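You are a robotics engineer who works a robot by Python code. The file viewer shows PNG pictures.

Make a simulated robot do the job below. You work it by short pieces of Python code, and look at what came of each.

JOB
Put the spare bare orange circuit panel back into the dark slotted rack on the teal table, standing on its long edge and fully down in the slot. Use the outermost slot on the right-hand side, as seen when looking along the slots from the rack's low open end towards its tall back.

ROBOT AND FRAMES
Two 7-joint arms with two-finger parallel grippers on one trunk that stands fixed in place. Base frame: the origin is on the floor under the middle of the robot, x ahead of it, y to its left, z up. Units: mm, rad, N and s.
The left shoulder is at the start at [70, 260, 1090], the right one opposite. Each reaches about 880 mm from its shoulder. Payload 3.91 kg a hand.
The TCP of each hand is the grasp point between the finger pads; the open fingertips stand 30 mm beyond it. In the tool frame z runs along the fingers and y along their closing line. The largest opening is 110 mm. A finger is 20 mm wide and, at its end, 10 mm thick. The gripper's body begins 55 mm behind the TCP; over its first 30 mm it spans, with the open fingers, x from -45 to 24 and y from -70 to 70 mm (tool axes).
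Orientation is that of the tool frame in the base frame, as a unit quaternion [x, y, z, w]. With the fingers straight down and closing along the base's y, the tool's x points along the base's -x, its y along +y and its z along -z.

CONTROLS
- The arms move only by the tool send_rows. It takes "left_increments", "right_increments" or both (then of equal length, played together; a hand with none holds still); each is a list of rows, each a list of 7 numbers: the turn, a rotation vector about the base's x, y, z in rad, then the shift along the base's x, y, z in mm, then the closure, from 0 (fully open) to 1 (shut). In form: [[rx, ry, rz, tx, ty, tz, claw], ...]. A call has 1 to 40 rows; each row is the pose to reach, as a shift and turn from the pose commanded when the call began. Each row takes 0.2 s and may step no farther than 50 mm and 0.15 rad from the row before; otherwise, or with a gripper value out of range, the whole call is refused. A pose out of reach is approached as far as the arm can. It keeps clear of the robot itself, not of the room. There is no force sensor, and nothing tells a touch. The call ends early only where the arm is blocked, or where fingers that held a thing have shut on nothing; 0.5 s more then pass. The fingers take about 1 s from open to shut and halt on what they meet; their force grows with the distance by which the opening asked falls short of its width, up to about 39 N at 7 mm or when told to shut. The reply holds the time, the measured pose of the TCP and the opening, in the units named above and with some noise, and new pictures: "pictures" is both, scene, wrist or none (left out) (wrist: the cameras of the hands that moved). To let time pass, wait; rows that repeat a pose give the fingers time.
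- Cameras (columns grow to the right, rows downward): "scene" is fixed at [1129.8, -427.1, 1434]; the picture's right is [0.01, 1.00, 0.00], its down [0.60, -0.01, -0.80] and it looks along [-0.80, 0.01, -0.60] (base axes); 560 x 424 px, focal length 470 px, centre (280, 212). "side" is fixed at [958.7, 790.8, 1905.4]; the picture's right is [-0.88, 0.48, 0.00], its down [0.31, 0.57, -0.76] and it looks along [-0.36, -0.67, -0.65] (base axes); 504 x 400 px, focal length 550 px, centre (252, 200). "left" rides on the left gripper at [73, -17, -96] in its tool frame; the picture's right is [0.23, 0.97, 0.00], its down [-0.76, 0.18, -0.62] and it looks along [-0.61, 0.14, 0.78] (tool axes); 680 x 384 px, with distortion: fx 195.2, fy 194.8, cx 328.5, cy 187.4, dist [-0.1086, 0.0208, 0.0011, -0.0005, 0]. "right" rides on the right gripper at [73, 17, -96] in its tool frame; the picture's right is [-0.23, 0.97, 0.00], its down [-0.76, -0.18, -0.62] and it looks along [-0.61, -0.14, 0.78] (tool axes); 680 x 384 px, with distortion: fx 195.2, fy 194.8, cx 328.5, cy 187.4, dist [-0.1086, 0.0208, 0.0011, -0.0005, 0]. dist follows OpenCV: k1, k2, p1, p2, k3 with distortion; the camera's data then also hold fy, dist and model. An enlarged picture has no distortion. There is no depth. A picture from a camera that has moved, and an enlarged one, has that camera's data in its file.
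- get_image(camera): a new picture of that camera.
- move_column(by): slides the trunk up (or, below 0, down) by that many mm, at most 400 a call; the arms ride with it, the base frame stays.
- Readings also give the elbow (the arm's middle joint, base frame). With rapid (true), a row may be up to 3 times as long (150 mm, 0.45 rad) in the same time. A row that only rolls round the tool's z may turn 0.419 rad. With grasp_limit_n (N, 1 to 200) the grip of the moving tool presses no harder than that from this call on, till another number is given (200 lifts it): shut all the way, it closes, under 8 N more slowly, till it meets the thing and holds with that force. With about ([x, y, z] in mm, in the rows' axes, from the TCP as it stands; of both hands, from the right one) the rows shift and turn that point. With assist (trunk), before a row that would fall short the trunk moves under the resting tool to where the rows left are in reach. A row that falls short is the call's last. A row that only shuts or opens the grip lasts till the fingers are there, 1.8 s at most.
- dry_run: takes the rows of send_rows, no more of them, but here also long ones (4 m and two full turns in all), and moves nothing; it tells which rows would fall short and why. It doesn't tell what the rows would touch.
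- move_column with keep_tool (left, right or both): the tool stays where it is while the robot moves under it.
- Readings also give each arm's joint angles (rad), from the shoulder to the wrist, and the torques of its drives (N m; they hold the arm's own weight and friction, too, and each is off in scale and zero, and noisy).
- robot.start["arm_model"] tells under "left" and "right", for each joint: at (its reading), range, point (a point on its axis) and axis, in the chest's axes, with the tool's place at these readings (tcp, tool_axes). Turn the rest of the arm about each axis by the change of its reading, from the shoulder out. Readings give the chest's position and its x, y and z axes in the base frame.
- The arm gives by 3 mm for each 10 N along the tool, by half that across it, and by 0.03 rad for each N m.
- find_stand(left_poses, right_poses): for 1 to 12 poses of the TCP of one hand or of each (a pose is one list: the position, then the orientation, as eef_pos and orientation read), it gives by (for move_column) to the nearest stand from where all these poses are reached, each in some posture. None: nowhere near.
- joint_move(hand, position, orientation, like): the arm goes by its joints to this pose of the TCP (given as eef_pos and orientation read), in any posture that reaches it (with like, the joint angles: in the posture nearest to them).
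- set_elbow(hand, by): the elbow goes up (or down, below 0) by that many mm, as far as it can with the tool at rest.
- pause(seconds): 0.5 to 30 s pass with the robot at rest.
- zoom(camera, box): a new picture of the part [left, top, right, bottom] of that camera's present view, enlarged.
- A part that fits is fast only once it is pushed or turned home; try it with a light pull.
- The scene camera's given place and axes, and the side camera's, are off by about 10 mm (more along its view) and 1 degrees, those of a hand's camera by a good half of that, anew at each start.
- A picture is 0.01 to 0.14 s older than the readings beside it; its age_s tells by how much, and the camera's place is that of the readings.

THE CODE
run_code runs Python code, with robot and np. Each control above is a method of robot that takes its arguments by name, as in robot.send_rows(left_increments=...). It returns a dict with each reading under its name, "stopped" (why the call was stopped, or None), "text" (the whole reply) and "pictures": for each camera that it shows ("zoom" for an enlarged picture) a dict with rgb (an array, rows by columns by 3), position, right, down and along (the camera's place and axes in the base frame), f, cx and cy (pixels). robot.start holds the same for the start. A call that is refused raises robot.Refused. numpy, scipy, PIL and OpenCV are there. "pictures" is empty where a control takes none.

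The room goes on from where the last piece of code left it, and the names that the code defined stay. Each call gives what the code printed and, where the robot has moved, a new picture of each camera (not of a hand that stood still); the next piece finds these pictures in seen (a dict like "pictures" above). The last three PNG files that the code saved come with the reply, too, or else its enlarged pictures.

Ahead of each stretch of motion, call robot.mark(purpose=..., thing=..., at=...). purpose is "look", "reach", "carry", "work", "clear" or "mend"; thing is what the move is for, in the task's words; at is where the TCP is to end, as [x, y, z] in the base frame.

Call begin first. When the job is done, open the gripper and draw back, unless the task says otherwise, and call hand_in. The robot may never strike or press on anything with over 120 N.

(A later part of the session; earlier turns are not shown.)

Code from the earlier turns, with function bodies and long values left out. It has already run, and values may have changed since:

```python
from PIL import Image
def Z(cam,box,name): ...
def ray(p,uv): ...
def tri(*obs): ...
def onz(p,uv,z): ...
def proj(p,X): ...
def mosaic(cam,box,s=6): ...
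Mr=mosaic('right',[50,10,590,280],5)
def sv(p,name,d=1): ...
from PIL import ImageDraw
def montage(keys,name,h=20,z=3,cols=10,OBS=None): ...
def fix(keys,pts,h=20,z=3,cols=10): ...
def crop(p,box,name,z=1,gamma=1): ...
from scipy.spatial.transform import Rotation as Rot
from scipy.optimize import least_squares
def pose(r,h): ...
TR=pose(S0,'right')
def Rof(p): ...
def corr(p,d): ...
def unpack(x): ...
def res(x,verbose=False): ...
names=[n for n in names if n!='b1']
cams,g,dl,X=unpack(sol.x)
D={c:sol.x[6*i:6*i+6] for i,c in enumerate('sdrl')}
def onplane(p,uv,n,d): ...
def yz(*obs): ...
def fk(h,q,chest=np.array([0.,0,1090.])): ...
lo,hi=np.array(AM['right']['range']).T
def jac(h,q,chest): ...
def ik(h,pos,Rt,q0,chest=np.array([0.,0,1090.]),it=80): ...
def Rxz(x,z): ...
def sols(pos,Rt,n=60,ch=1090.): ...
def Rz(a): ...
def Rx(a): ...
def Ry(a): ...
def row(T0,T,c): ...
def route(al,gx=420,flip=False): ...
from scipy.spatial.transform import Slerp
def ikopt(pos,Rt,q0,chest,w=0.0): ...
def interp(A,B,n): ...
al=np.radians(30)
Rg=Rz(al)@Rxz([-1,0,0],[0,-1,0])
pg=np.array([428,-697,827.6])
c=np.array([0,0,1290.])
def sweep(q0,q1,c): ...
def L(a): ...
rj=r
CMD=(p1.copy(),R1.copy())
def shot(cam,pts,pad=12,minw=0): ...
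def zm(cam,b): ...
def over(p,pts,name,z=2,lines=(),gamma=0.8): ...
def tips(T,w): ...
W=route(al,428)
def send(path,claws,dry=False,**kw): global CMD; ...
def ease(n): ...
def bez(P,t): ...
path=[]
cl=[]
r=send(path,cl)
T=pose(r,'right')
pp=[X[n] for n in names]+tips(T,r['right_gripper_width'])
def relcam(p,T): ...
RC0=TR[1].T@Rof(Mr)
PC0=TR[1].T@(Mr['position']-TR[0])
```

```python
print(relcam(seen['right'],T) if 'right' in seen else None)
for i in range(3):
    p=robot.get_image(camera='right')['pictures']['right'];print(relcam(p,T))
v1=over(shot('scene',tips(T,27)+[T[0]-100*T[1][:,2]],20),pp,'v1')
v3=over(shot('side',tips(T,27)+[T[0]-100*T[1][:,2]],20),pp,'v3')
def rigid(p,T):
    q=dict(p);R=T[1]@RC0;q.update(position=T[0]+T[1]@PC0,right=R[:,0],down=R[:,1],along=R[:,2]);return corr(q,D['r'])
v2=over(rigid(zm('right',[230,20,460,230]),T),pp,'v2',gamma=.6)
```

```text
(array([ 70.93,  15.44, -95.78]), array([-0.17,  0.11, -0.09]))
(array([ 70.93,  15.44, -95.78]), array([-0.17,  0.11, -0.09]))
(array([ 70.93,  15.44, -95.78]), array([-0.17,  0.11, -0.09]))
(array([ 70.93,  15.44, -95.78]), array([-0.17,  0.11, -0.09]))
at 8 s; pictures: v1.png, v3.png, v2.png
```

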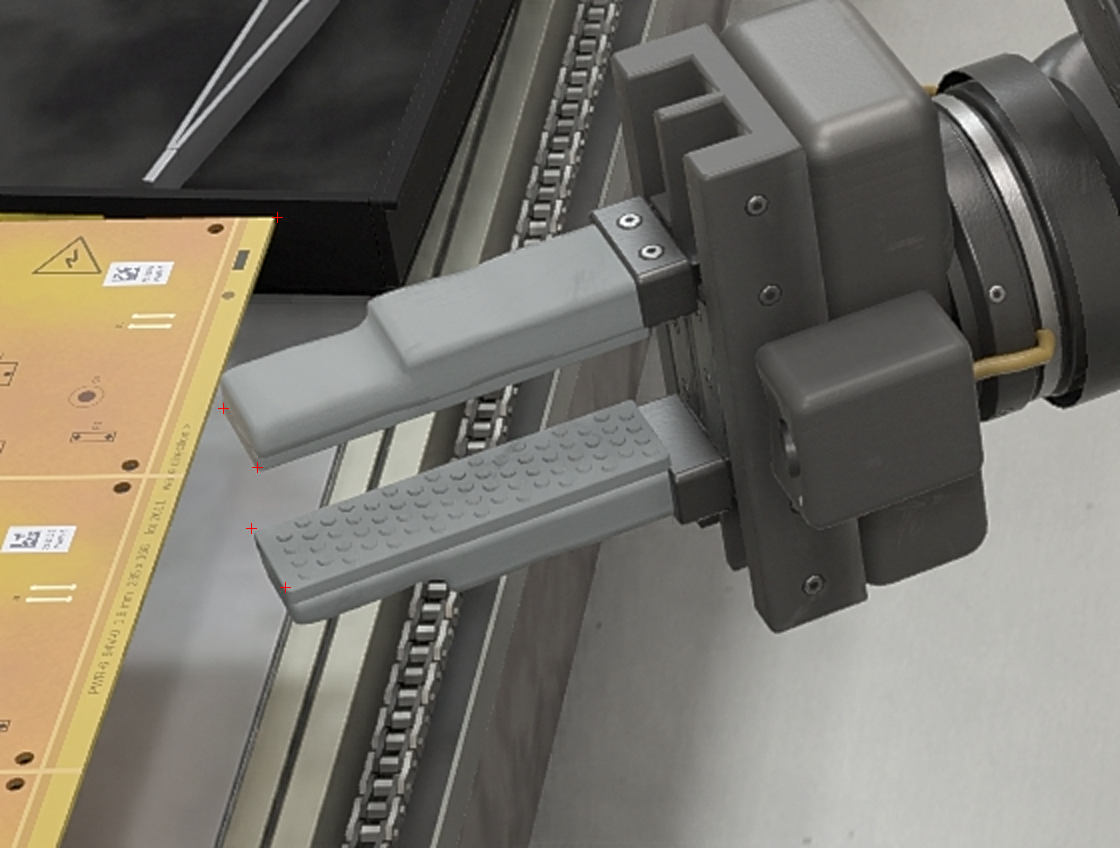

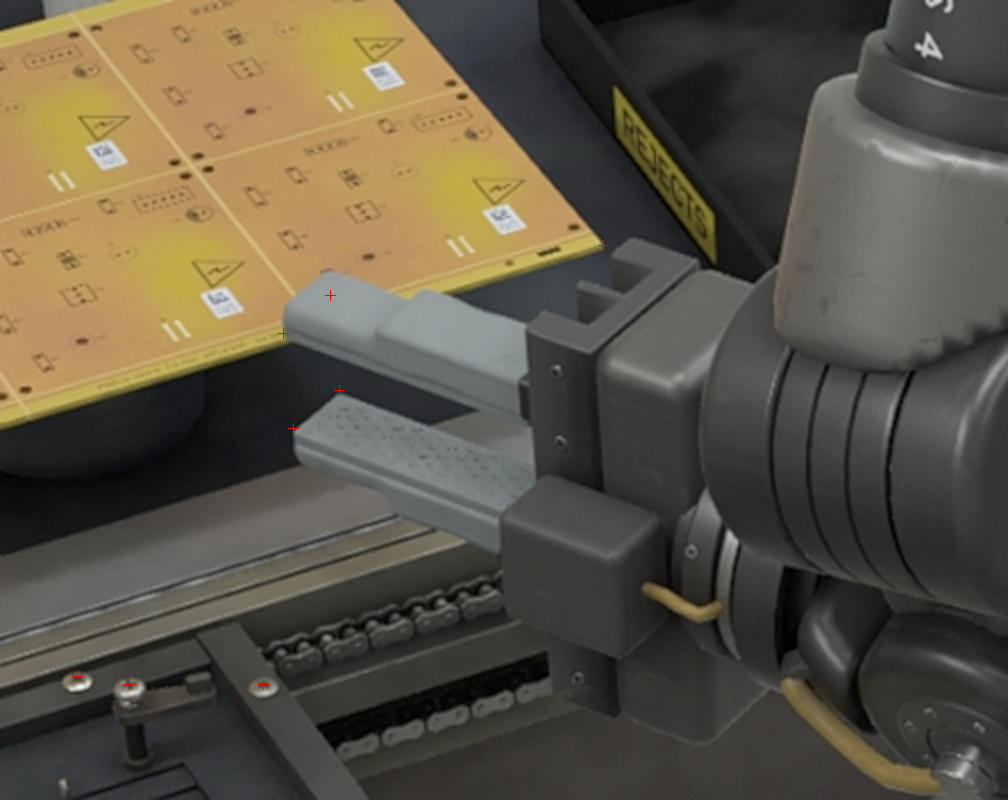

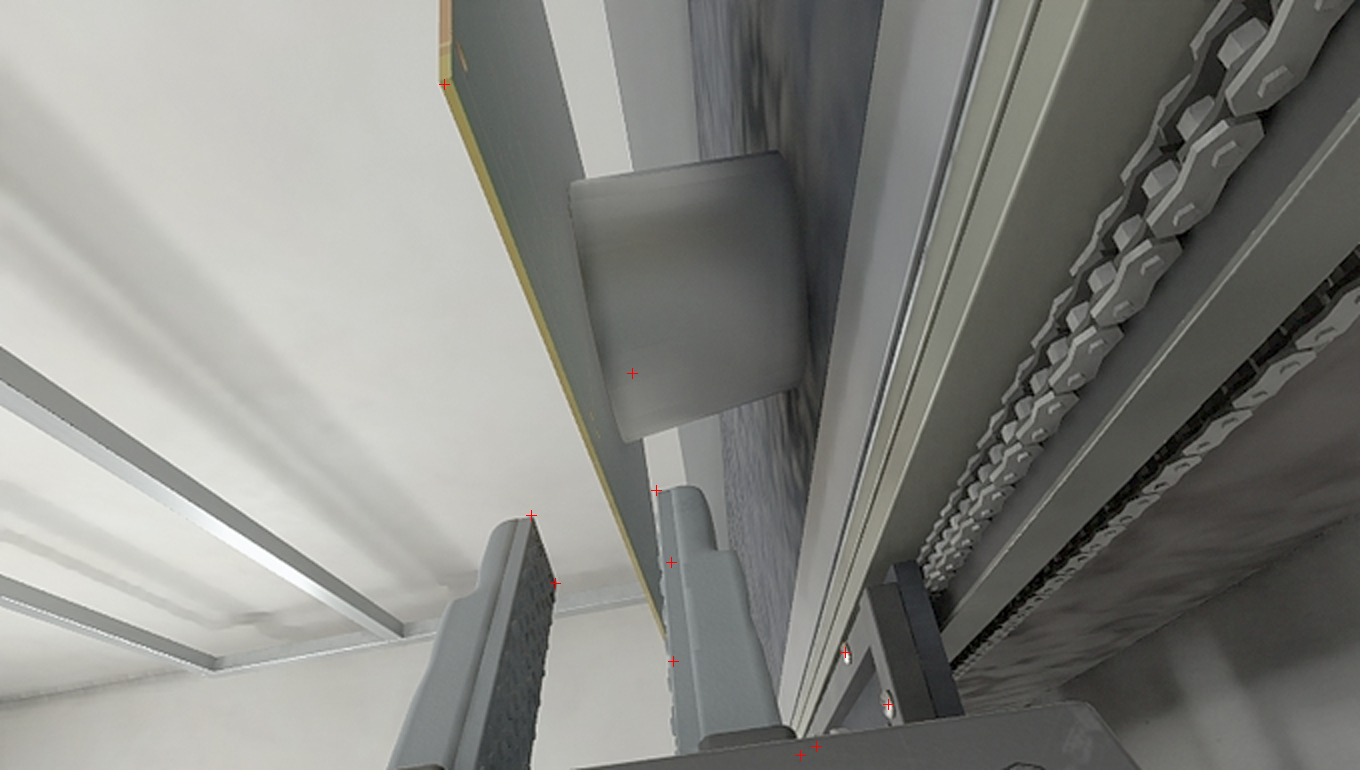

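```python
for u in [(570,181),(627,443)]:
    o,d=ray(v2,u);n=np.array([d[1],-d[0]]);n/=np.linalg.norm(n);print('tub radius',n@(np.array([448.8,-779.4])-o[:2]))
pg=np.array([430,-701,827.3])
robot.mark(purpose='reach',thing='orange circuit panel',at=L(pg))
p0=CMD[0].copy()
path=[(p0+(pg-p0)*t,Rg) for t in ease(6)]+[(pg,Rg)]
r=send(path,[.75,.75,.77,.8,.82,.84,1.0])
T=pose(r,'right');Tg=T;pp=[X[n] for n in names]+tips(T,r['right_gripper_width'])
v1=over(shot('scene',[X['p'+i] for i in 'ABCD']+[T[0]-100*T[1][:,2]],8),pp,'v1')
v2=over(rigid(zm('right',[260,0,420,200]),T),pp,'v2',gamma=.6)
Hg=rigid(zm('right',[280,20,400,180]),T)
```

```text
tub radius -39.95689232868273
tub radius 39.73715886505112
stopped None | pos [ 429.6 -700.4  828.1] err [-0.4  0.6  0.8] rot err deg [-0.14 -0.12  0.23] w 1.1
q [0.984, 0.817, -2.377, 1.141, -0.726, -1.55, 2.009] tau [13.59, 8.21, 1.76, -0.38, -0.41, -0.79, -0.13] elbow [290.6, -523.7, 1120.9] chest [1.3, -0.4, 1289.9] clock 10.6
at 11 s; pictures: scene, right, side, v1.png, v2.png
```

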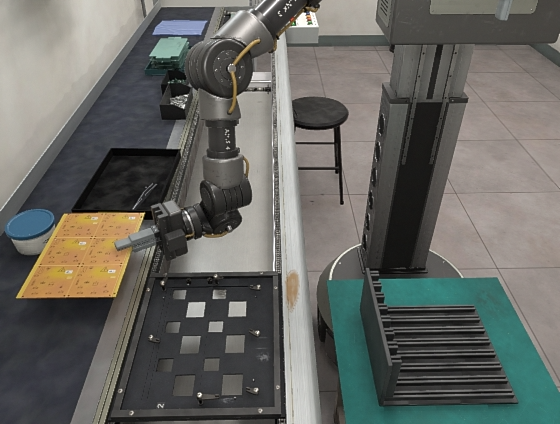

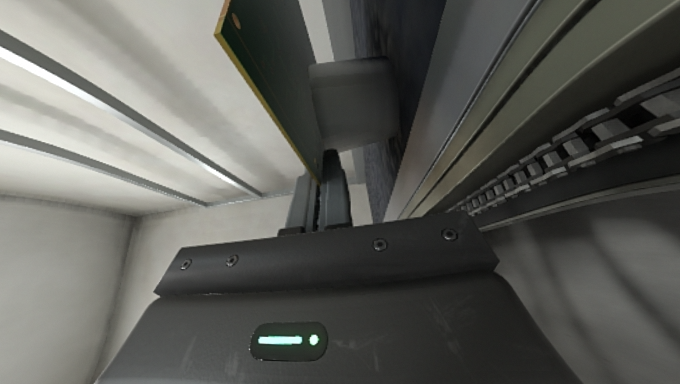

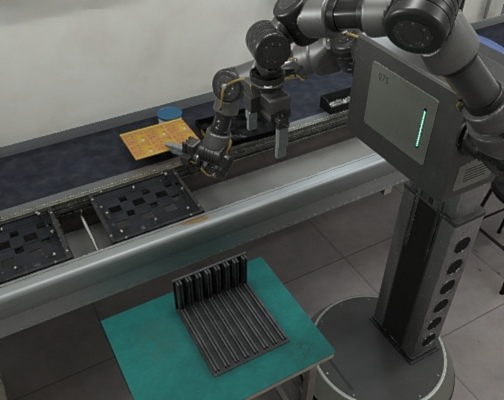

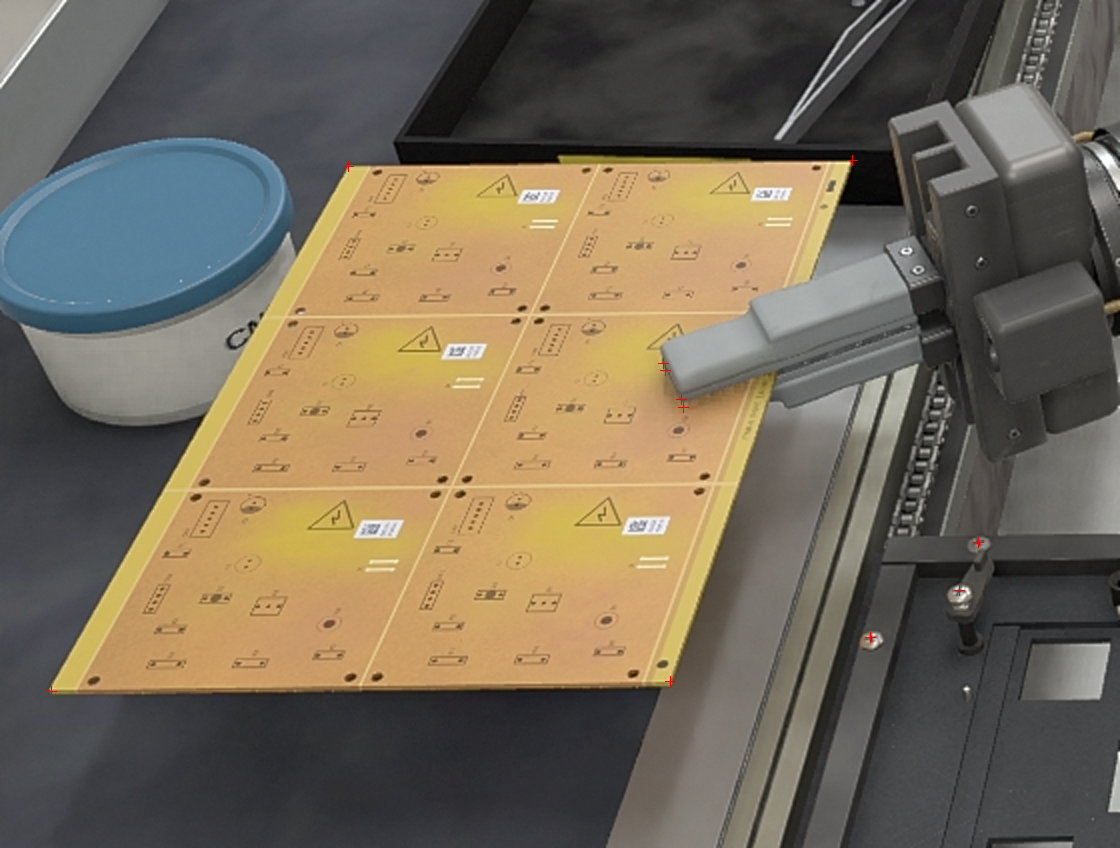

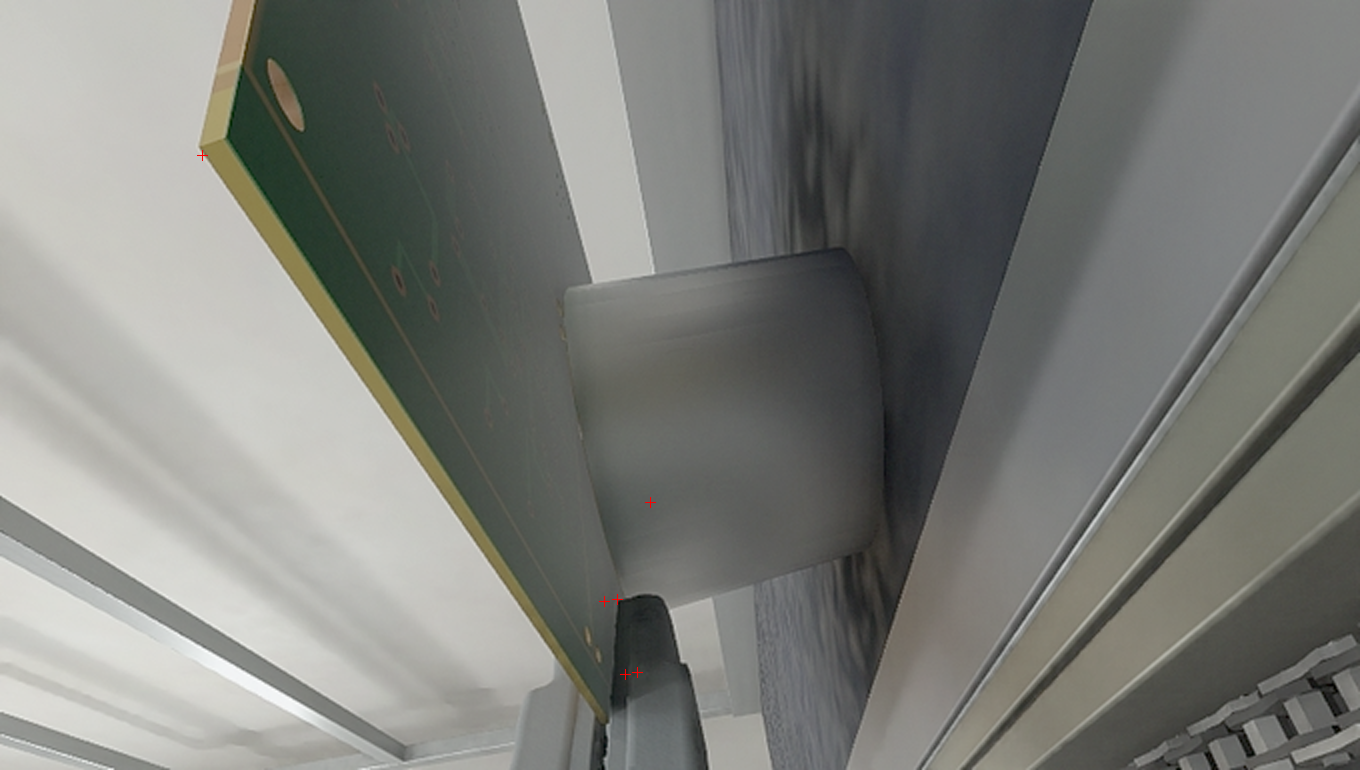

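```python
PW=np.array([X['p'+i] for i in 'ABCD'])-[0,0,.8];PC=PW.mean(0)
PW=PC+np.array([[-117.5,84,0],[-117.5,-84,0],[117.5,-84,0],[117.5,84,0]])@Rz(-0.0014).T
PT=(PW-Tg[0])@Tg[1];print(PT)
Q=Rz(np.pi/2)@Rx(np.pi/2)
Rf=Q@Rz(np.radians(.3))@Rg;pc_f=np.array([420.1,-102.5,604.5+84]);pf=pc_f-Rf@PT.mean(0);print(pf,Rf,(pf+PT@Rf.T))
pa=pf+[0,0,136]
sl=Slerp([0,1],Rot.from_matrix([Rg,Rf]))
def ss(x):x=np.clip(x,0,1);return x*x*(3-2*x)
def hmap(P):
    x,y=P[:2]
    if y<-725:return 830
    if y<-680:return 802
    if y<-300:return 786
    if y<-200:return 728
    return 617
def carry(n=30,r0=.12,r1=.93):
    return [(bez([pg,pg+[0,0,130],[440,-560,1040],[440,-130,1010],pa],t),sl(ss((t-r0)/(r1-r0))).as_matrix()) for t in ease(n)]
path=carry();q=np.array(r['right_joint angles']);prev=CMD
for p,R in path:
    q,e=ik('right',p,R,q,c);C=p+PT@R.T;E=np.vstack([C[i]+(C[(i+1)%4]-C[i])*np.linspace(0,1,8)[:,None] for i in range(4)])
    print(p.round(),'step %.0f %.2f'%(np.linalg.norm(p-prev[0]),Rot.from_matrix(R@prev[1].T).magnitude()),'clr %.0f'%min(P[2]-hmap(P) for P in E),q,'%.1f'%e);prev=(p,R)
send(path+[(pf,Rf)],1.,dry=True)
```

```text
[[  81.92    0.25  -53.31]
 [ 166.72    0.64   91.72]
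 [ -36.15    1.14  210.33]
 [-120.95    0.74   65.3 ]]
[ 420.79 -122.35  767.83] [[-0.   -1.    0.  ]
 [-0.86  0.    0.5 ]
 [-0.5  -0.   -0.86]] [[ 420.55 -219.98  772.53]
 [ 420.15 -220.02  604.53]
 [ 419.65   14.98  604.47]
 [ 420.05   15.02  772.47]]
[ 430. -701.  833.] step 6 0.00 clr 2 [ 1.    0.83 -2.37  1.16 -0.74 -1.55  2.01] 0.0
[ 430. -700.  841.] step 8 0.00 clr 10 [ 1.02  0.85 -2.37  1.2  -0.75 -1.57  2.01] 0.0
[ 430. -699.  851.] step 10 0.00 clr 19 [ 1.04  0.87 -2.36  1.24 -0.77 -1.6   2.  ] 0.0
[ 430. -697.  862.] step 12 0.00 clr 31 [ 1.07  0.9  -2.34  1.3  -0.8  -1.62  1.99] 0.0
[ 430. -693.  875.] step 13 0.00 clr 44 [ 1.09  0.94 -2.31  1.36 -0.83 -1.66  1.98] 0.0
[ 431. -686.  889.] step 15 0.00 clr 57 [ 1.11  0.98 -2.26  1.42 -0.86 -1.7   1.95] 0.0
[ 431. -677.  903.] step 17 0.02 clr 69 [ 1.13  1.02 -2.22  1.51 -0.88 -1.74  1.91] 0.0
[ 432. -664.  917.] step 19 0.04 clr 77 [ 1.16  1.06 -2.19  1.6  -0.92 -1.76  1.88] 0.0
[ 432. -648.  931.] step 21 0.06 clr 80 [ 1.21  1.1  -2.18  1.72 -0.97 -1.76  1.85] 0.0
[ 433. -628.  945.] step 24 0.09 clr 78 [ 1.27  1.14 -2.18  1.84 -1.03 -1.74  1.82] 0.0
[ 434. -604.  957.] step 27 0.11 clr 71 [ 1.34  1.17 -2.18  1.96 -1.1  -1.68  1.8 ] 0.0
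[ 434. -575.  968.] step 30 0.14 clr 88 [ 1.42  1.19 -2.18  2.08 -1.19 -1.59  1.79] 0.0
[ 435. -543.  977.] step 34 0.15 clr 90 [ 1.53  1.16 -2.23  2.19 -1.34 -1.46  1.9 ] 0.0
[ 435. -508.  985.] step 36 0.17 clr 74 [ 1.62  1.36 -2.25  2.29 -0.59 -1.29  1.  ] 0.0
[ 436. -469.  990.] step 39 0.18 clr 58 [ 1.71  1.26 -2.21  2.35 -0.99 -1.11  1.37] 0.0
[ 436. -429.  993.] step 40 0.18 clr 44 [ 1.76  1.22 -2.18  2.38 -1.02 -0.92  1.38] 0.0
[ 436. -388.  994.] step 41 0.17 clr 34 [ 1.78  1.17 -2.15  2.38 -0.99 -0.73  1.36] 0.0
[ 435. -347.  993.] step 41 0.17 clr 35 [ 1.78  1.12 -2.12  2.36 -0.95 -0.56  1.33] 0.0
[ 435. -308.  989.] step 40 0.15 clr 43 [ 1.76  1.06 -2.09  2.33 -0.89 -0.42  1.31] 0.0
[ 434. -271.  984.] step 37 0.13 clr 40 [ 1.72  0.99 -2.07  2.28 -0.83 -0.31  1.29] 0.0
[ 433. -237.  977.] step 34 0.11 clr 39 [ 1.68  0.92 -2.05  2.23 -0.78 -0.22  1.27] 0.0
[ 432. -207.  969.] step 31 0.09 clr 28 [ 1.64  0.86 -2.04  2.19 -0.74 -0.16  1.26] 0.0
[ 430. -182.  960.] step 27 0.07 clr 70 [ 1.6   0.8  -2.03  2.15 -0.7  -0.12  1.25] 0.0
[ 429. -162.  950.] step 22 0.04 clr 60 [ 1.57  0.76 -2.02  2.11 -0.68 -0.1   1.24] 0.0
[ 427. -147.  941.] step 18 0.02 clr 50 [ 1.54  0.72 -2.02  2.08 -0.66 -0.1   1.24] 0.0
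[ 426. -136.  931.] step 15 0.01 clr 40 [ 1.51  0.69 -2.02  2.07 -0.64 -0.11  1.23] 0.0
[ 424. -129.  922.] step 11 0.00 clr 31 [ 1.49  0.67 -2.02  2.05 -0.63 -0.13  1.23] 0.0
[ 423. -125.  915.] step 9 0.00 clr 23 [ 1.47  0.65 -2.02  2.04 -0.62 -0.14  1.23] 0.0
[ 422. -123.  908.] step 7 0.00 clr 17 [ 1.45  0.65 -2.02  2.03 -0.61 -0.15  1.22] 0.0
[ 421. -122.  904.] step 5 0.00 clr 13 [ 1.44  0.64 -2.03  2.03 -0.61 -0.16  1.21] 0.0
DRY: right hand would fall short: row 14, 15, 16, 17 (row 14: joint 3, 5 at its end (1 is at the shoulder); short by 13.0 mm and 0.07 rad; another posture of the arm reaches the last pose; with assist the robot looks for a place from which the rows are in reach)
at 11 s; pictures: scene, side
```

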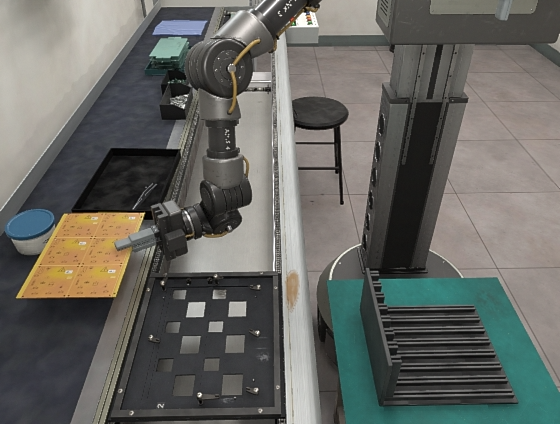

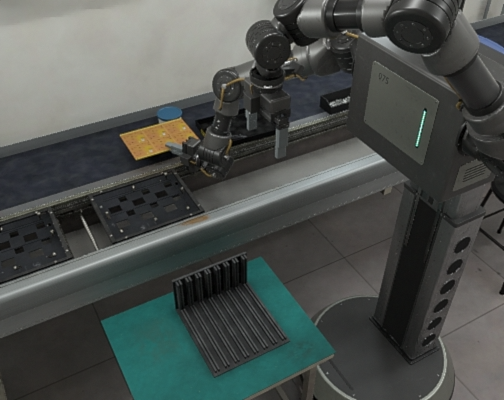

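```python
Rf=Q@Rg;pf=pc_f-Rf@(PT.mean(0)*[1,0,1]);pa=pf+[0,0,136]
def carry(n=32,ya=(.1,.9),pi_=(.1,.9),xb=440,zb=1030):
    return [(bez([pg,pg+[0,0,130],[xb,-560,zb],[xb,-130,1010],pa],t),Rz(np.pi/2*ss((t-ya[0])/(ya[1]-ya[0])))@Rx(np.pi/2*ss((t-pi_[0])/(pi_[1]-pi_[0])))@Rg) for t in ease(n)]
def ev(path,v=False):
    q=np.array(r['right_joint angles']);prev=CMD;m=9;cl=999;st=0;dq=0
    for k,(p,R) in enumerate(path):
        q_,e=ik('right',p,R,q,c);dq=max(dq,np.abs(q_-q).max());q=q_;C=p+PT@R.T;E=np.vstack([C[i]+(C[(i+1)%4]-C[i])*np.linspace(0,1,8)[:,None] for i in range(4)])
        h=min(P[2]-hmap(P) for P in E);st=max(st,Rot.from_matrix(R@prev[1].T).magnitude())
        if 5<k<len(path)-5:cl=min(cl,h);m=min(m,np.minimum(q-lo,hi-q).min())
        if v:print(p.round(),'%.0f'%np.linalg.norm(p-prev[0]),'clr %.0f'%h,q)
        prev=(p,R)
    return np.array([m,cl,st,dq])
for ya,pi_ in [((.1,.9),(.1,.9)),((.08,.75),(.2,.95)),((.08,.7),(.3,.97)),((.08,.85),(.25,.97)),((.2,.95),(.1,.8)),((.3,.97),(.15,.9))]:
    for xb in (430,480):
        path=carry(32,ya,pi_,xb);print(ya,pi_,xb,ev(path),robot.dry_run(right_increments=[row(CMD,T_,1) for T_ in path+[(pf,Rf)]])['text'][:110])
```

```text
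(0.1, 0.9) (0.1, 0.9) 430 [ 0.   22.87  0.18  0.26] right hand would fall short: row 13, 14, 15, 16, 17, 18, 19, 20, 21, 22, 23, 24, 25, 26, 27, 28, 29, 30, 31, 3
(0.1, 0.9) (0.1, 0.9) 480 [ 0.   22.87  0.18  0.37] right hand would fall short: row 13, 14, 15, 16, 17, 18, 19, 20, 21, 22, 23, 24, 25, 26, 27, 28, 29, 30, 31, 3
(0.08, 0.75) (0.2, 0.95) 430 [ 0.   25.25  0.19  1.67] right hand would fall short: row 13, 14, 15, 16, 17, 18, 19, 20, 21, 22, 23, 24, 25, 26, 27, 28, 29, 30, 31, 3
(0.08, 0.75) (0.2, 0.95) 480 [ 0.   25.25  0.19  0.44] right hand would fall short: row 13, 14, 15, 16, 17, 18, 19, 20, 21, 22, 23, 24, 25, 26, 27, 28, 29, 30, 31, 3
(0.08, 0.7) (0.3, 0.97) 430 [ 0.   29.05  0.19  0.17] right hand would fall short: row 12, 13, 14, 15, 16, 17, 18, 19, 20, 21, 22, 23, 24, 25, 26, 27, 28, 29, 30, 3
(0.08, 0.7) (0.3, 0.97) 480 [ 0.   29.05  0.19  0.28] right hand would fall short: row 12, 13, 14, 15, 16, 17, 18, 19, 20, 21, 22, 23, 24, 25, 26, 27, 28, 29, 30, 3
(0.08, 0.85) (0.25, 0.97) 430 [ 0.   27.51  0.18  0.17] right hand would fall short: row 15, 16, 17, 18, 19, 20, 21, 22, 23, 24, 25, 26, 27, 28, 29, 30, 31, 32, 33 (r
(0.08, 0.85) (0.25, 0.97) 480 [ 0.   27.51  0.18  0.23] right hand would fall short: row 15, 16, 17, 18, 19, 20, 21, 22, 23, 24, 25, 26, 27, 28, 29, 30, 31, 32, 33 (r
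(0.2, 0.95) (0.1, 0.8) 430 [ 0.   22.3   0.19  1.54] right hand would fall short: row 14, 15, 16, 17, 18, 19, 20, 21, 22, 23, 24, 25 (row 14: joint 3, 5 at its end
(0.2, 0.95) (0.1, 0.8) 480 [ 0.   22.3   0.19  1.69] right hand would fall short: row 14, 15, 16, 17, 18 (row 14: joint 3 at its end (1 is at the shoulder); short 
(0.3, 0.97) (0.15, 0.9) 430 [ 0.   23.04  0.19  1.74] right hand would fall short: row 21, 22, 23, 24, 25, 26, 27, 28, 29, 30, 31, 32, 33 (row 21: joint 5, 6 at its
(0.3, 0.97) (0.15, 0.9) 480 [ 0.   23.04  0.19  1.55] right hand would fall short: row 20, 21, 22, 23, 24, 25, 26, 27, 28, 29, 30, 31, 32, 33 (row 20: joint 5, 6 at
at 11 s; pictures: scene, side
```

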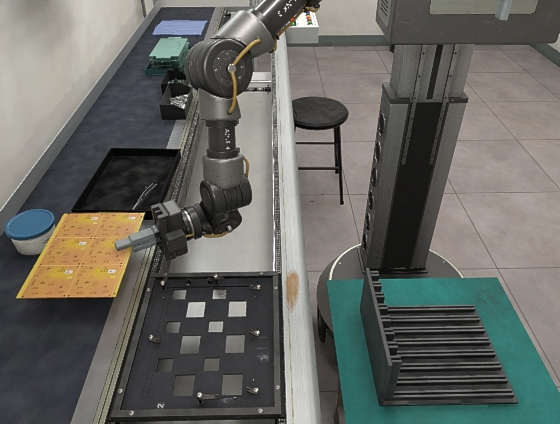

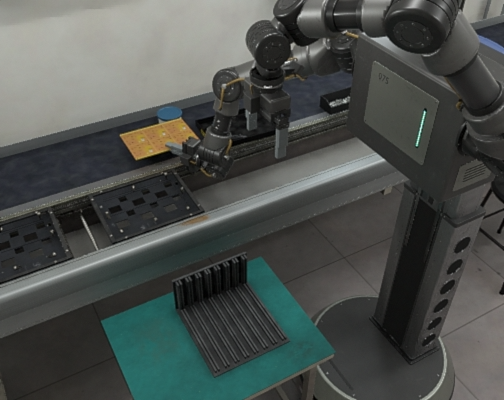

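```python
q0,_=ik('right',pg,Rg,np.array(r['right_joint angles']),c)
qa,e=ikopt(pa,Rf,np.array([1.4,0.66,-1.95,2.03,-0.65,-0.17,1.2]),c,0.3);qa,_=ik('right',pa,Rf,qa,c);print(q0,qa)
up0=np.linalg.pinv(jac('right',q0,c)[3])@np.array([0,0.1,1,0,0,0]);upa=np.linalg.pinv(jac('right',qa,c)[3])@np.array([0,-.5,1,0,0,0])
def jpath(n,l0,l1,dm,dx=0):
    A=q0+up0*l0;B=qa+upa*l1;M=(A+B)/2
    M=M+np.linalg.pinv(jac('right',M,c)[3])@np.array([dx,0,dm,0,0,0])
    P=[fk('right',bez([q0,A,M,B,qa],t),c)[:2] for t in ease(n)];P=[(p,Rot.from_matrix(R).as_matrix()) for p,R in P];P[-1]=(pa,Rf);return P
for a in [(90,30,0),(90,30,60),(90,40,100),(90,40,80,-60),(90,40,80,-120)]:
    path=jpath(32,*a);print(a,ev(path),np.max([p for p,R in path],0),robot.dry_run(right_increments=[row(CMD,T_,1) for T_ in path+[(pf,Rf)]])['text'][:110])
ev(jpath(32,90,30,60),True)
```

```text
[ 0.98  0.81 -2.38  1.14 -0.73 -1.54  2.01] [ 1.32  0.68 -1.82  2.02 -0.76 -0.18  1.18]
(90, 30, 0) [   0.25 -135.94    0.14    0.1 ] [ 496.18 -121.93  906.79] every row is in reach
(90, 30, 60) [   0.26 -115.15    0.14    0.1 ] [ 496.15 -121.93  907.57] every row is in reach
(90, 40, 100) [  0.26 -95.38   0.14   0.1 ] [ 496.57 -121.93  910.98] every row is in reach
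(90, 40, 80, -60) [   0.26 -102.47    0.14    0.1 ] [ 475.41 -121.93  910.1 ] every row is in reach
(90, 40, 80, -120) [   0.25 -101.1     0.13    0.1 ] [ 454.55 -121.93  909.78] every row is in reach
[ 430. -701.  831.] 3 clr -1 [ 0.99  0.82 -2.37  1.15 -0.73 -1.55  2.01]
[ 430. -699.  835.] 5 clr 3 [ 1.01  0.84 -2.37  1.18 -0.74 -1.56  2.01]
[ 431. -697.  840.] 5 clr 6 [ 1.02  0.85 -2.36  1.21 -0.76 -1.57  2.  ]
[ 432. -694.  845.] 6 clr 8 [ 1.04  0.86 -2.35  1.25 -0.77 -1.58  2.  ]
[ 434. -689.  849.] 7 clr 8 [ 1.06  0.88 -2.34  1.29 -0.79 -1.58  1.99]
[ 437. -681.  852.] 9 clr 4 [ 1.09  0.9  -2.33  1.34 -0.81 -1.57  1.98]
[ 442. -671.  854.] 11 clr -3 [ 1.11  0.91 -2.31  1.39 -0.83 -1.55  1.97]
[ 447. -658.  855.] 14 clr -13 [ 1.14  0.92 -2.29  1.44 -0.86 -1.53  1.96]
[ 454. -642.  855.] 18 clr -27 [ 1.17  0.93 -2.26  1.5  -0.88 -1.49  1.94]
[ 461. -622.  854.] 21 clr -44 [ 1.2   0.93 -2.24  1.55 -0.9  -1.44  1.92]
[ 469. -598.  852.] 25 clr -64 [ 1.22  0.93 -2.21  1.61 -0.93 -1.37  1.9 ]
[ 477. -570.  850.] 29 clr -56 [ 1.25  0.92 -2.19  1.66 -0.95 -1.3   1.88]
[ 485. -539.  849.] 32 clr -60 [ 1.29  0.91 -2.18  1.71 -0.95 -1.21  1.85]
[ 491. -504.  848.] 35 clr -78 [ 1.32  0.89 -2.16  1.77 -0.95 -1.12  1.81]
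[ 495. -466.  848.] 38 clr -94 [ 1.35  0.88 -2.15  1.81 -0.94 -1.02  1.76]
[ 496. -427.  850.] 39 clr -106 [ 1.38  0.86 -2.13  1.86 -0.92 -0.92  1.71]
[ 495. -388.  853.] 40 clr -113 [ 1.4   0.84 -2.11  1.9  -0.9  -0.83  1.66]
[ 491. -349.  858.] 39 clr -115 [ 1.41  0.82 -2.08  1.93 -0.88 -0.73  1.6 ]
[ 485. -312.  864.] 38 clr -102 [ 1.42  0.8  -2.06  1.96 -0.86 -0.64  1.54]
[ 478. -277.  871.] 36 clr -77 [ 1.43  0.79 -2.04  1.99 -0.84 -0.55  1.49]
[ 469. -246.  878.] 33 clr -55 [ 1.44  0.77 -2.02  2.01 -0.81 -0.47  1.44]
[ 460. -219.  885.] 30 clr -45 [ 1.44  0.75 -2.    2.02 -0.79 -0.4   1.39]
[ 451. -195.  892.] 26 clr -38 [ 1.43  0.73 -1.98  2.03 -0.77 -0.34  1.35]
[ 443. -176.  898.] 22 clr 12 [ 1.43  0.72 -1.97  2.04 -0.75 -0.29  1.31]
[ 436. -160.  902.] 18 clr 14 [ 1.43  0.7  -1.96  2.04 -0.73 -0.25  1.28]
[ 430. -147.  905.] 14 clr 18 [ 1.42  0.69 -1.95  2.04 -0.72 -0.22  1.26]
[ 426. -138.  907.] 10 clr 18 [ 1.41  0.68 -1.95  2.04 -0.7  -0.2   1.24]
[ 423. -132.  908.] 7 clr 19 [ 1.41  0.67 -1.94  2.04 -0.7  -0.18  1.22]
[ 421. -127.  907.] 5 clr 17 [ 1.4   0.67 -1.94  2.04 -0.69 -0.17  1.21]
[ 421. -124.  906.] 3 clr 16 [ 1.4   0.66 -1.94  2.03 -0.68 -0.17  1.21]
[ 420. -123.  905.] 2 clr 14 [ 1.4   0.66 -1.94  2.03 -0.68 -0.17  1.2 ]
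[ 420. -122.  904.] 1 clr 13 [ 1.39  0.66 -1.94  2.03 -0.68 -0.17  1.2 ]
at 11 s; pictures: scene, side
```

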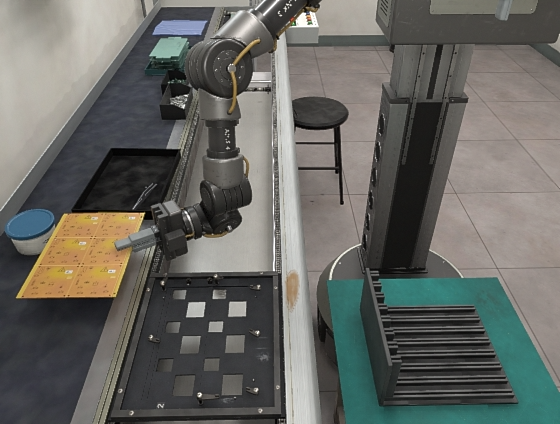

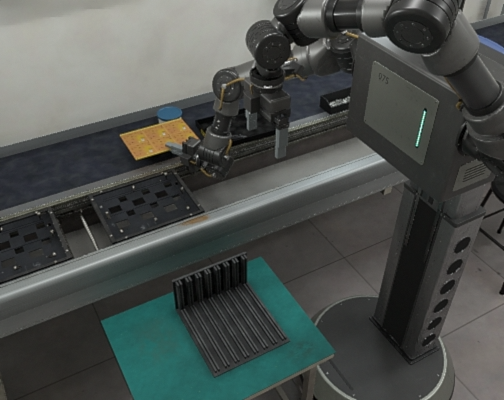

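```python
def hsm(y):return np.interp(y,[-730,-660,-640,-290,-260,-190,-100],[828,800,786,786,728,728,650])
TS=np.linspace(0,1,25)[1:-1]
EP=np.vstack([PT[i]+(PT[(i+1)%4]-PT[i])*np.linspace(0,1,6)[:,None] for i in range(4)])
def ctrl(x):return [q0,q0+up0*x[0]*100,*x[1:].reshape(-1,7),qa]
def cost(x):
    P=ctrl(x);o=[];ps=[pg];Rs=[Rg];Qs=[q0]
    for t in TS:
        q=bez(P,t);p,R,_,_=fk('right',q,c);E=p+EP@R.T
        need=min(38,t*330,12+(1-t)*200)
        o.append(max(0,need-(E[:,2]-hsm(E[:,1])).min())/3)
        o+=list(3*np.exp(-np.minimum(q-lo,hi-q)/np.array([.3,.3,.3,.12,.3,.15,.3])))
        ps.append(p);Rs.append(R);Qs.append(q)
    ps.append(pa);Rs.append(Rf);Qs.append(qa)
    o+=list(np.diff(ps,axis=0).ravel()/25)+list(np.diff(Rs,axis=0).ravel()*6)+list(np.diff(Qs,axis=0).ravel()*8)
    return np.array(o)
so=least_squares(cost,np.r_[.9,q0*.6+qa*.4,q0*.4+qa*.6,qa],max_nfev=60)
Pj=ctrl(so.x)
def jp(n):
    tt=np.linspace(0,1,200);F=[fk('right',bez(Pj,t),c)[:2] for t in tt]
    s=np.r_[0,np.cumsum([np.hypot(np.linalg.norm(b[0]-a[0]),250*Rot.from_matrix(b[1]@a[1].T).magnitude()) for a,b in zip(F[:-1],F[1:])])]
    P=[fk('right',bez(Pj,t),c)[:2] for t in np.interp(ease(n),s/s[-1],tt)];P=[(p,Rot.from_matrix(R).as_matrix()) for p,R in P];P[-1]=(pa,Rf);return P
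path=jp(32);print(ev(path,True));print(robot.dry_run(right_increments=[row(CMD,T_,1) for T_ in path+[(pf,Rf)]])['text'])
```

```text
[ 430. -699.  836.] 9 clr 5 [ 1.01  0.84 -2.37  1.18 -0.75 -1.57  2.01]
[ 432. -694.  848.] 13 clr 15 [ 1.04  0.87 -2.35  1.25 -0.77 -1.59  2.  ]
[ 437. -685.  859.] 16 clr 24 [ 1.07  0.89 -2.32  1.32 -0.81 -1.62  1.99]
[ 445. -671.  870.] 19 clr 31 [ 1.1   0.92 -2.28  1.39 -0.83 -1.65  1.97]
[ 454. -655.  879.] 21 clr 35 [ 1.12  0.94 -2.23  1.45 -0.86 -1.66  1.94]
[ 466. -637.  887.] 23 clr 37 [ 1.14  0.95 -2.18  1.51 -0.88 -1.67  1.91]
[ 478. -616.  895.] 25 clr 37 [ 1.15  0.96 -2.12  1.57 -0.9  -1.67  1.87]
[ 491. -594.  903.] 27 clr 36 [ 1.17  0.97 -2.06  1.63 -0.92 -1.65  1.83]
[ 504. -570.  910.] 28 clr 36 [ 1.18  0.97 -2.    1.69 -0.93 -1.63  1.78]
[ 516. -545.  916.] 28 clr 57 [ 1.19  0.97 -1.95  1.74 -0.95 -1.59  1.74]
[ 526. -519.  923.] 29 clr 62 [ 1.2   0.97 -1.91  1.8  -0.97 -1.55  1.71]
[ 534. -493.  929.] 29 clr 60 [ 1.23  0.96 -1.89  1.85 -0.99 -1.49  1.69]
[ 540. -465.  935.] 29 clr 55 [ 1.29  0.94 -1.92  1.91 -0.99 -1.41  1.69]
[ 544. -438.  940.] 28 clr 50 [ 1.38  0.92 -2.    1.96 -0.94 -1.33  1.67]
[ 545. -410.  946.] 28 clr 45 [ 1.47  0.91 -2.09  2.02 -0.84 -1.25  1.61]
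[ 544. -382.  951.] 28 clr 42 [ 1.52  0.91 -2.13  2.06 -0.74 -1.18  1.52]
[ 540. -354.  956.] 28 clr 39 [ 1.55  0.91 -2.14  2.1  -0.67 -1.1   1.45]
[ 535. -327.  960.] 28 clr 38 [ 1.57  0.9  -2.13  2.14 -0.64 -1.02  1.39]
[ 528. -300.  964.] 28 clr 42 [ 1.58  0.9  -2.12  2.16 -0.62 -0.94  1.36]
[ 521. -274.  967.] 27 clr 43 [ 1.59  0.88 -2.11  2.18 -0.61 -0.86  1.33]
[ 513. -249.  969.] 27 clr 45 [ 1.6   0.86 -2.09  2.19 -0.6  -0.78  1.31]
[ 504. -225.  970.] 26 clr 43 [ 1.6   0.84 -2.08  2.2  -0.6  -0.7   1.3 ]
[ 496. -202.  970.] 25 clr 39 [ 1.6   0.8  -2.07  2.19 -0.6  -0.62  1.29]
[ 487. -180.  967.] 23 clr 88 [ 1.6   0.77 -2.06  2.18 -0.59 -0.55  1.28]
[ 478. -162.  963.] 21 clr 79 [ 1.59  0.74 -2.05  2.16 -0.59 -0.47  1.27]
[ 468. -146.  955.] 20 clr 70 [ 1.57  0.71 -2.05  2.14 -0.59 -0.4   1.27]
[ 458. -134.  946.] 18 clr 59 [ 1.55  0.68 -2.05  2.12 -0.58 -0.34  1.26]
[ 449. -127.  936.] 16 clr 47 [ 1.53  0.66 -2.05  2.09 -0.58 -0.28  1.25]
[ 439. -123.  926.] 14 clr 36 [ 1.51  0.64 -2.06  2.07 -0.58 -0.24  1.24]
[ 431. -121.  917.] 12 clr 26 [ 1.5   0.64 -2.06  2.05 -0.58 -0.2   1.23]
[ 425. -121.  909.] 10 clr 18 [ 1.48  0.63 -2.07  2.04 -0.57 -0.18  1.23]
[ 420. -122.  904.] 7 clr 13 [ 1.47  0.63 -2.07  2.03 -0.57 -0.16  1.22]
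[ 0.31 35.56  0.11  0.1 ]
every row is in reach
at 11 s; pictures: scene, side
```

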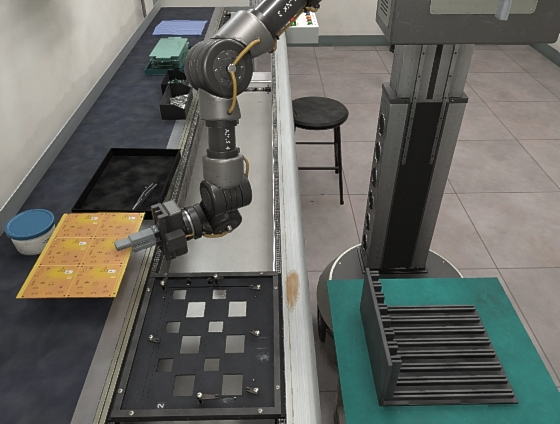

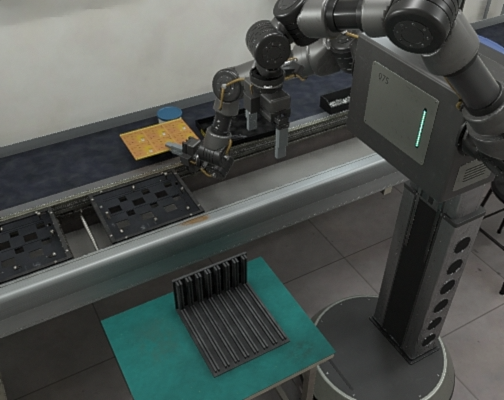

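```python
print('near rail',tri((cams['s'],(587*3,582*3)),(cams['d'],(586*2,455*2)),(cams['r'],(645*3,265*3))))
CP=path
robot.mark(purpose='carry',thing='orange circuit panel',at=L(pf))
r=send([((CP[0][0]+pg)/2,Rg)]+CP[:4],1.)
T=pose(r,'right');C=T[0]+PT@T[1].T
v1=over(shot('scene',list(C)+[T[0]-100*T[1][:,2]],8),C,'v1')
v2=over(rigid(zm('right',[260,0,420,200]),T),C,'v2',gamma=.6)
```

```text
near rail (array([ 496.01, -389.58,  762.69]), array([2.77, 2.86, 1.54]))
stopped None | pos [ 445.2 -671.5  870.5] err [ 0.58 -0.09  0.69] rot err deg [0.16 0.19 0.05] w 1.1
q [1.107, 0.923, -2.285, 1.395, -0.822, -1.648, 1.955] tau [14.46, 6.55, 2.78, -0.48, -0.23, -1.17, -0.15] elbow [282.4, -545.7, 1162.1] chest [1.3, -0.5, 1289.8] clock 12.1
at 12 s; pictures: scene, right, side, v1.png, v2.png
```

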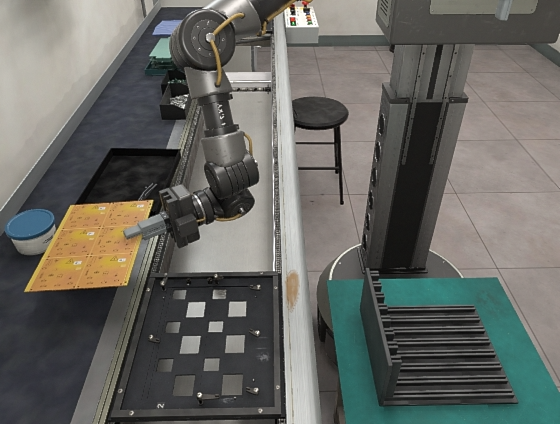

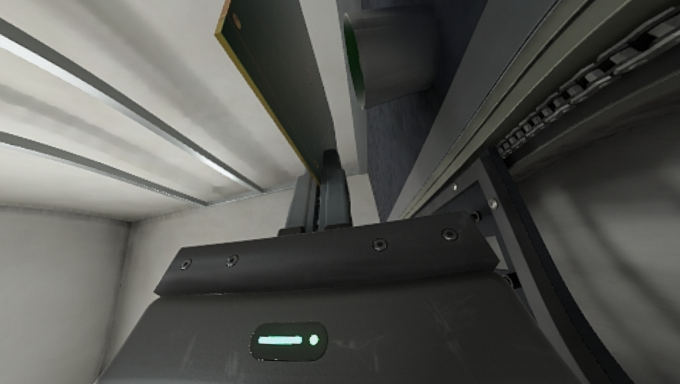

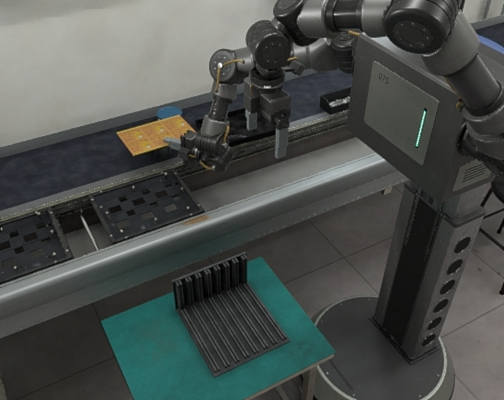

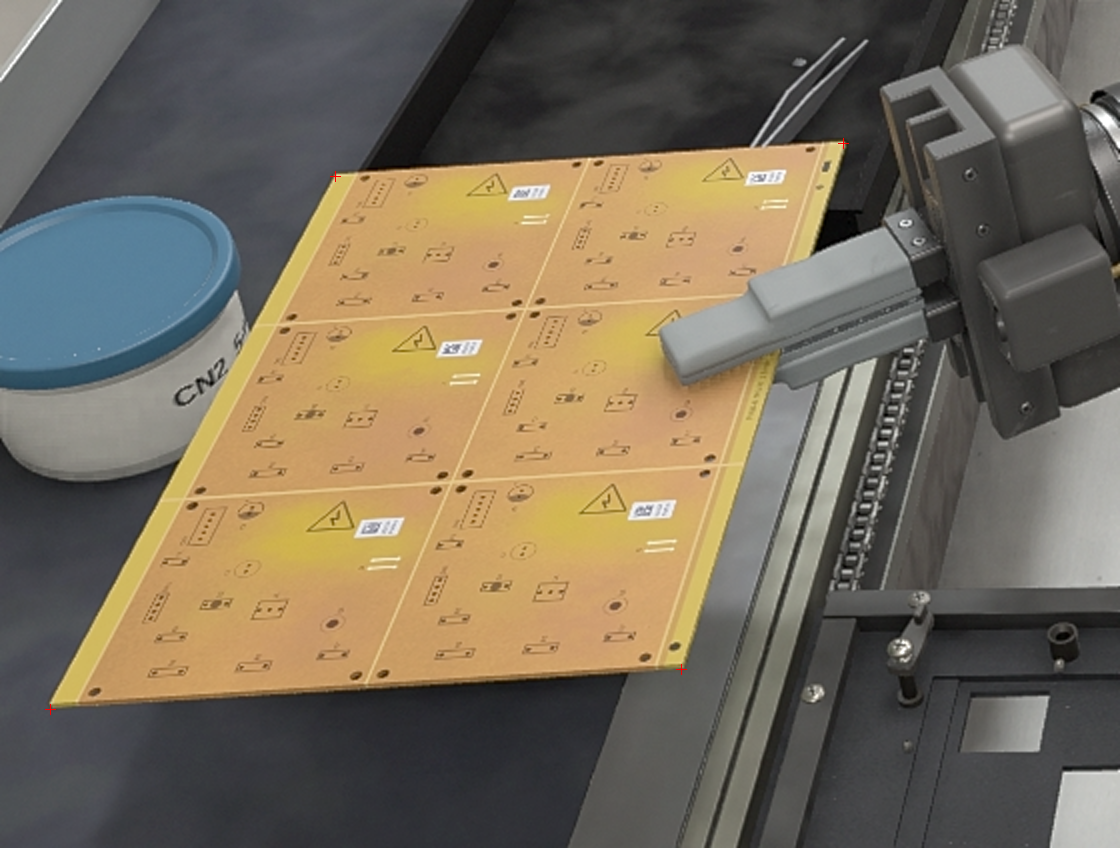

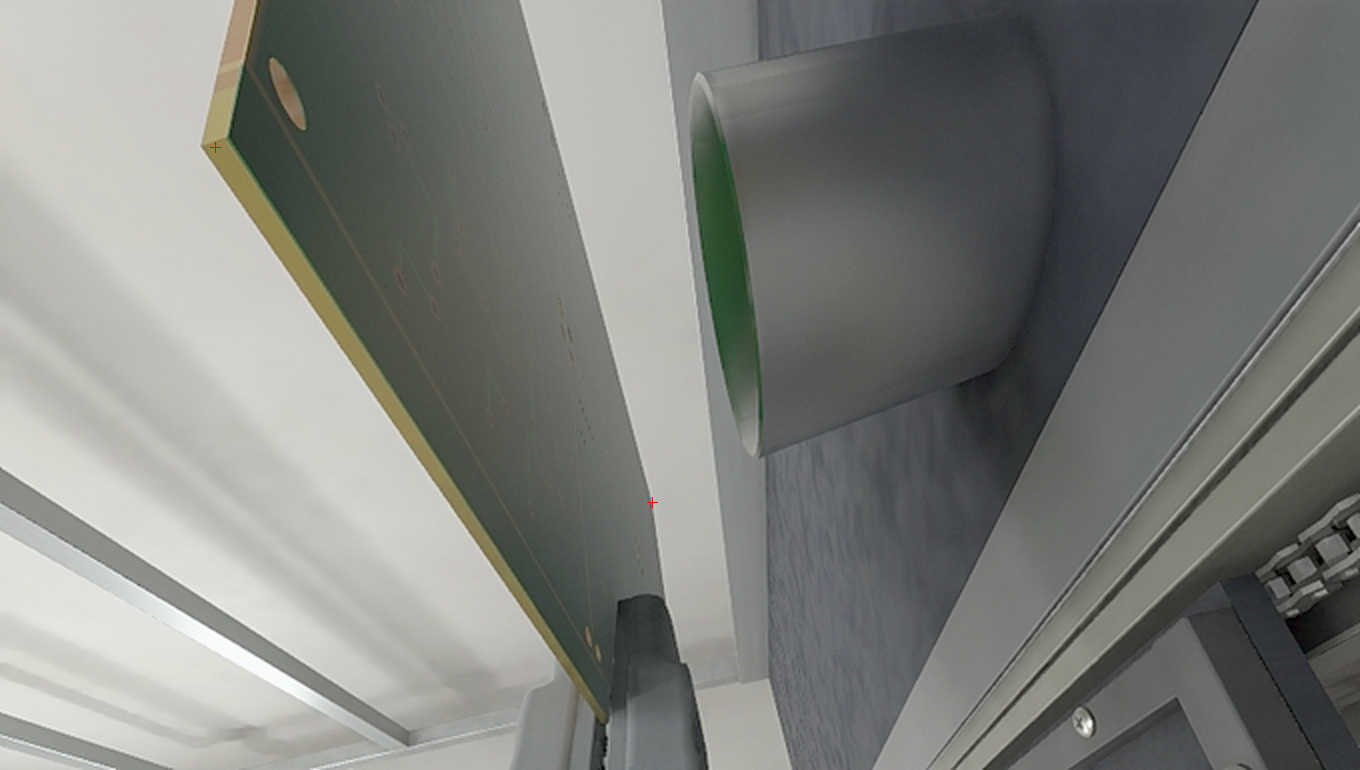

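```python
robot.mark(purpose='carry',thing='orange circuit panel',at=L(pf))
r=send([interp(CP[3],CP[4],3)[0]]+CP[4:],1.)
T=pose(r,'right');C=T[0]+PT@T[1].T;print(C)
SL=[[420.1,-223.5,726.5],[420.1,-206.2,726.5],[420.1,-206.2,616.5],[420.1,23.3,616.5]]
v1=over(shot('scene',list(C)+SL,8),list(C)+SL,'v1')
v3=over(shot('side',list(C)+SL,8),list(C)+SL,'v3')
v2=over(rigid(zm('right',[260,0,420,200]),T),list(C)+SL[3:],'v2',gamma=.6)
```

```text
stopped None | pos [ 418.6 -122.1  903.1] err [-1.5  -0.17 -0.83] rot err deg [-0.08  0.12 -0.14] w 1.1
q [1.463, 0.628, -2.058, 2.03, -0.586, -0.166, 1.227] tau [19.3, -0.87, 7.37, 2.29, 1.04, 0.37, -0.13] elbow [391.4, -459.1, 1238.9] chest [0.2, -0.1, 1290.5] clock 18.2
[[ 418.13 -219.7   908.45]
 [ 417.38 -220.85  740.45]
 [ 417.44   14.14  738.84]
 [ 418.19   15.3   906.83]]
at 18 s; pictures: scene, right, side, v1.png, v3.png, v2.png
```

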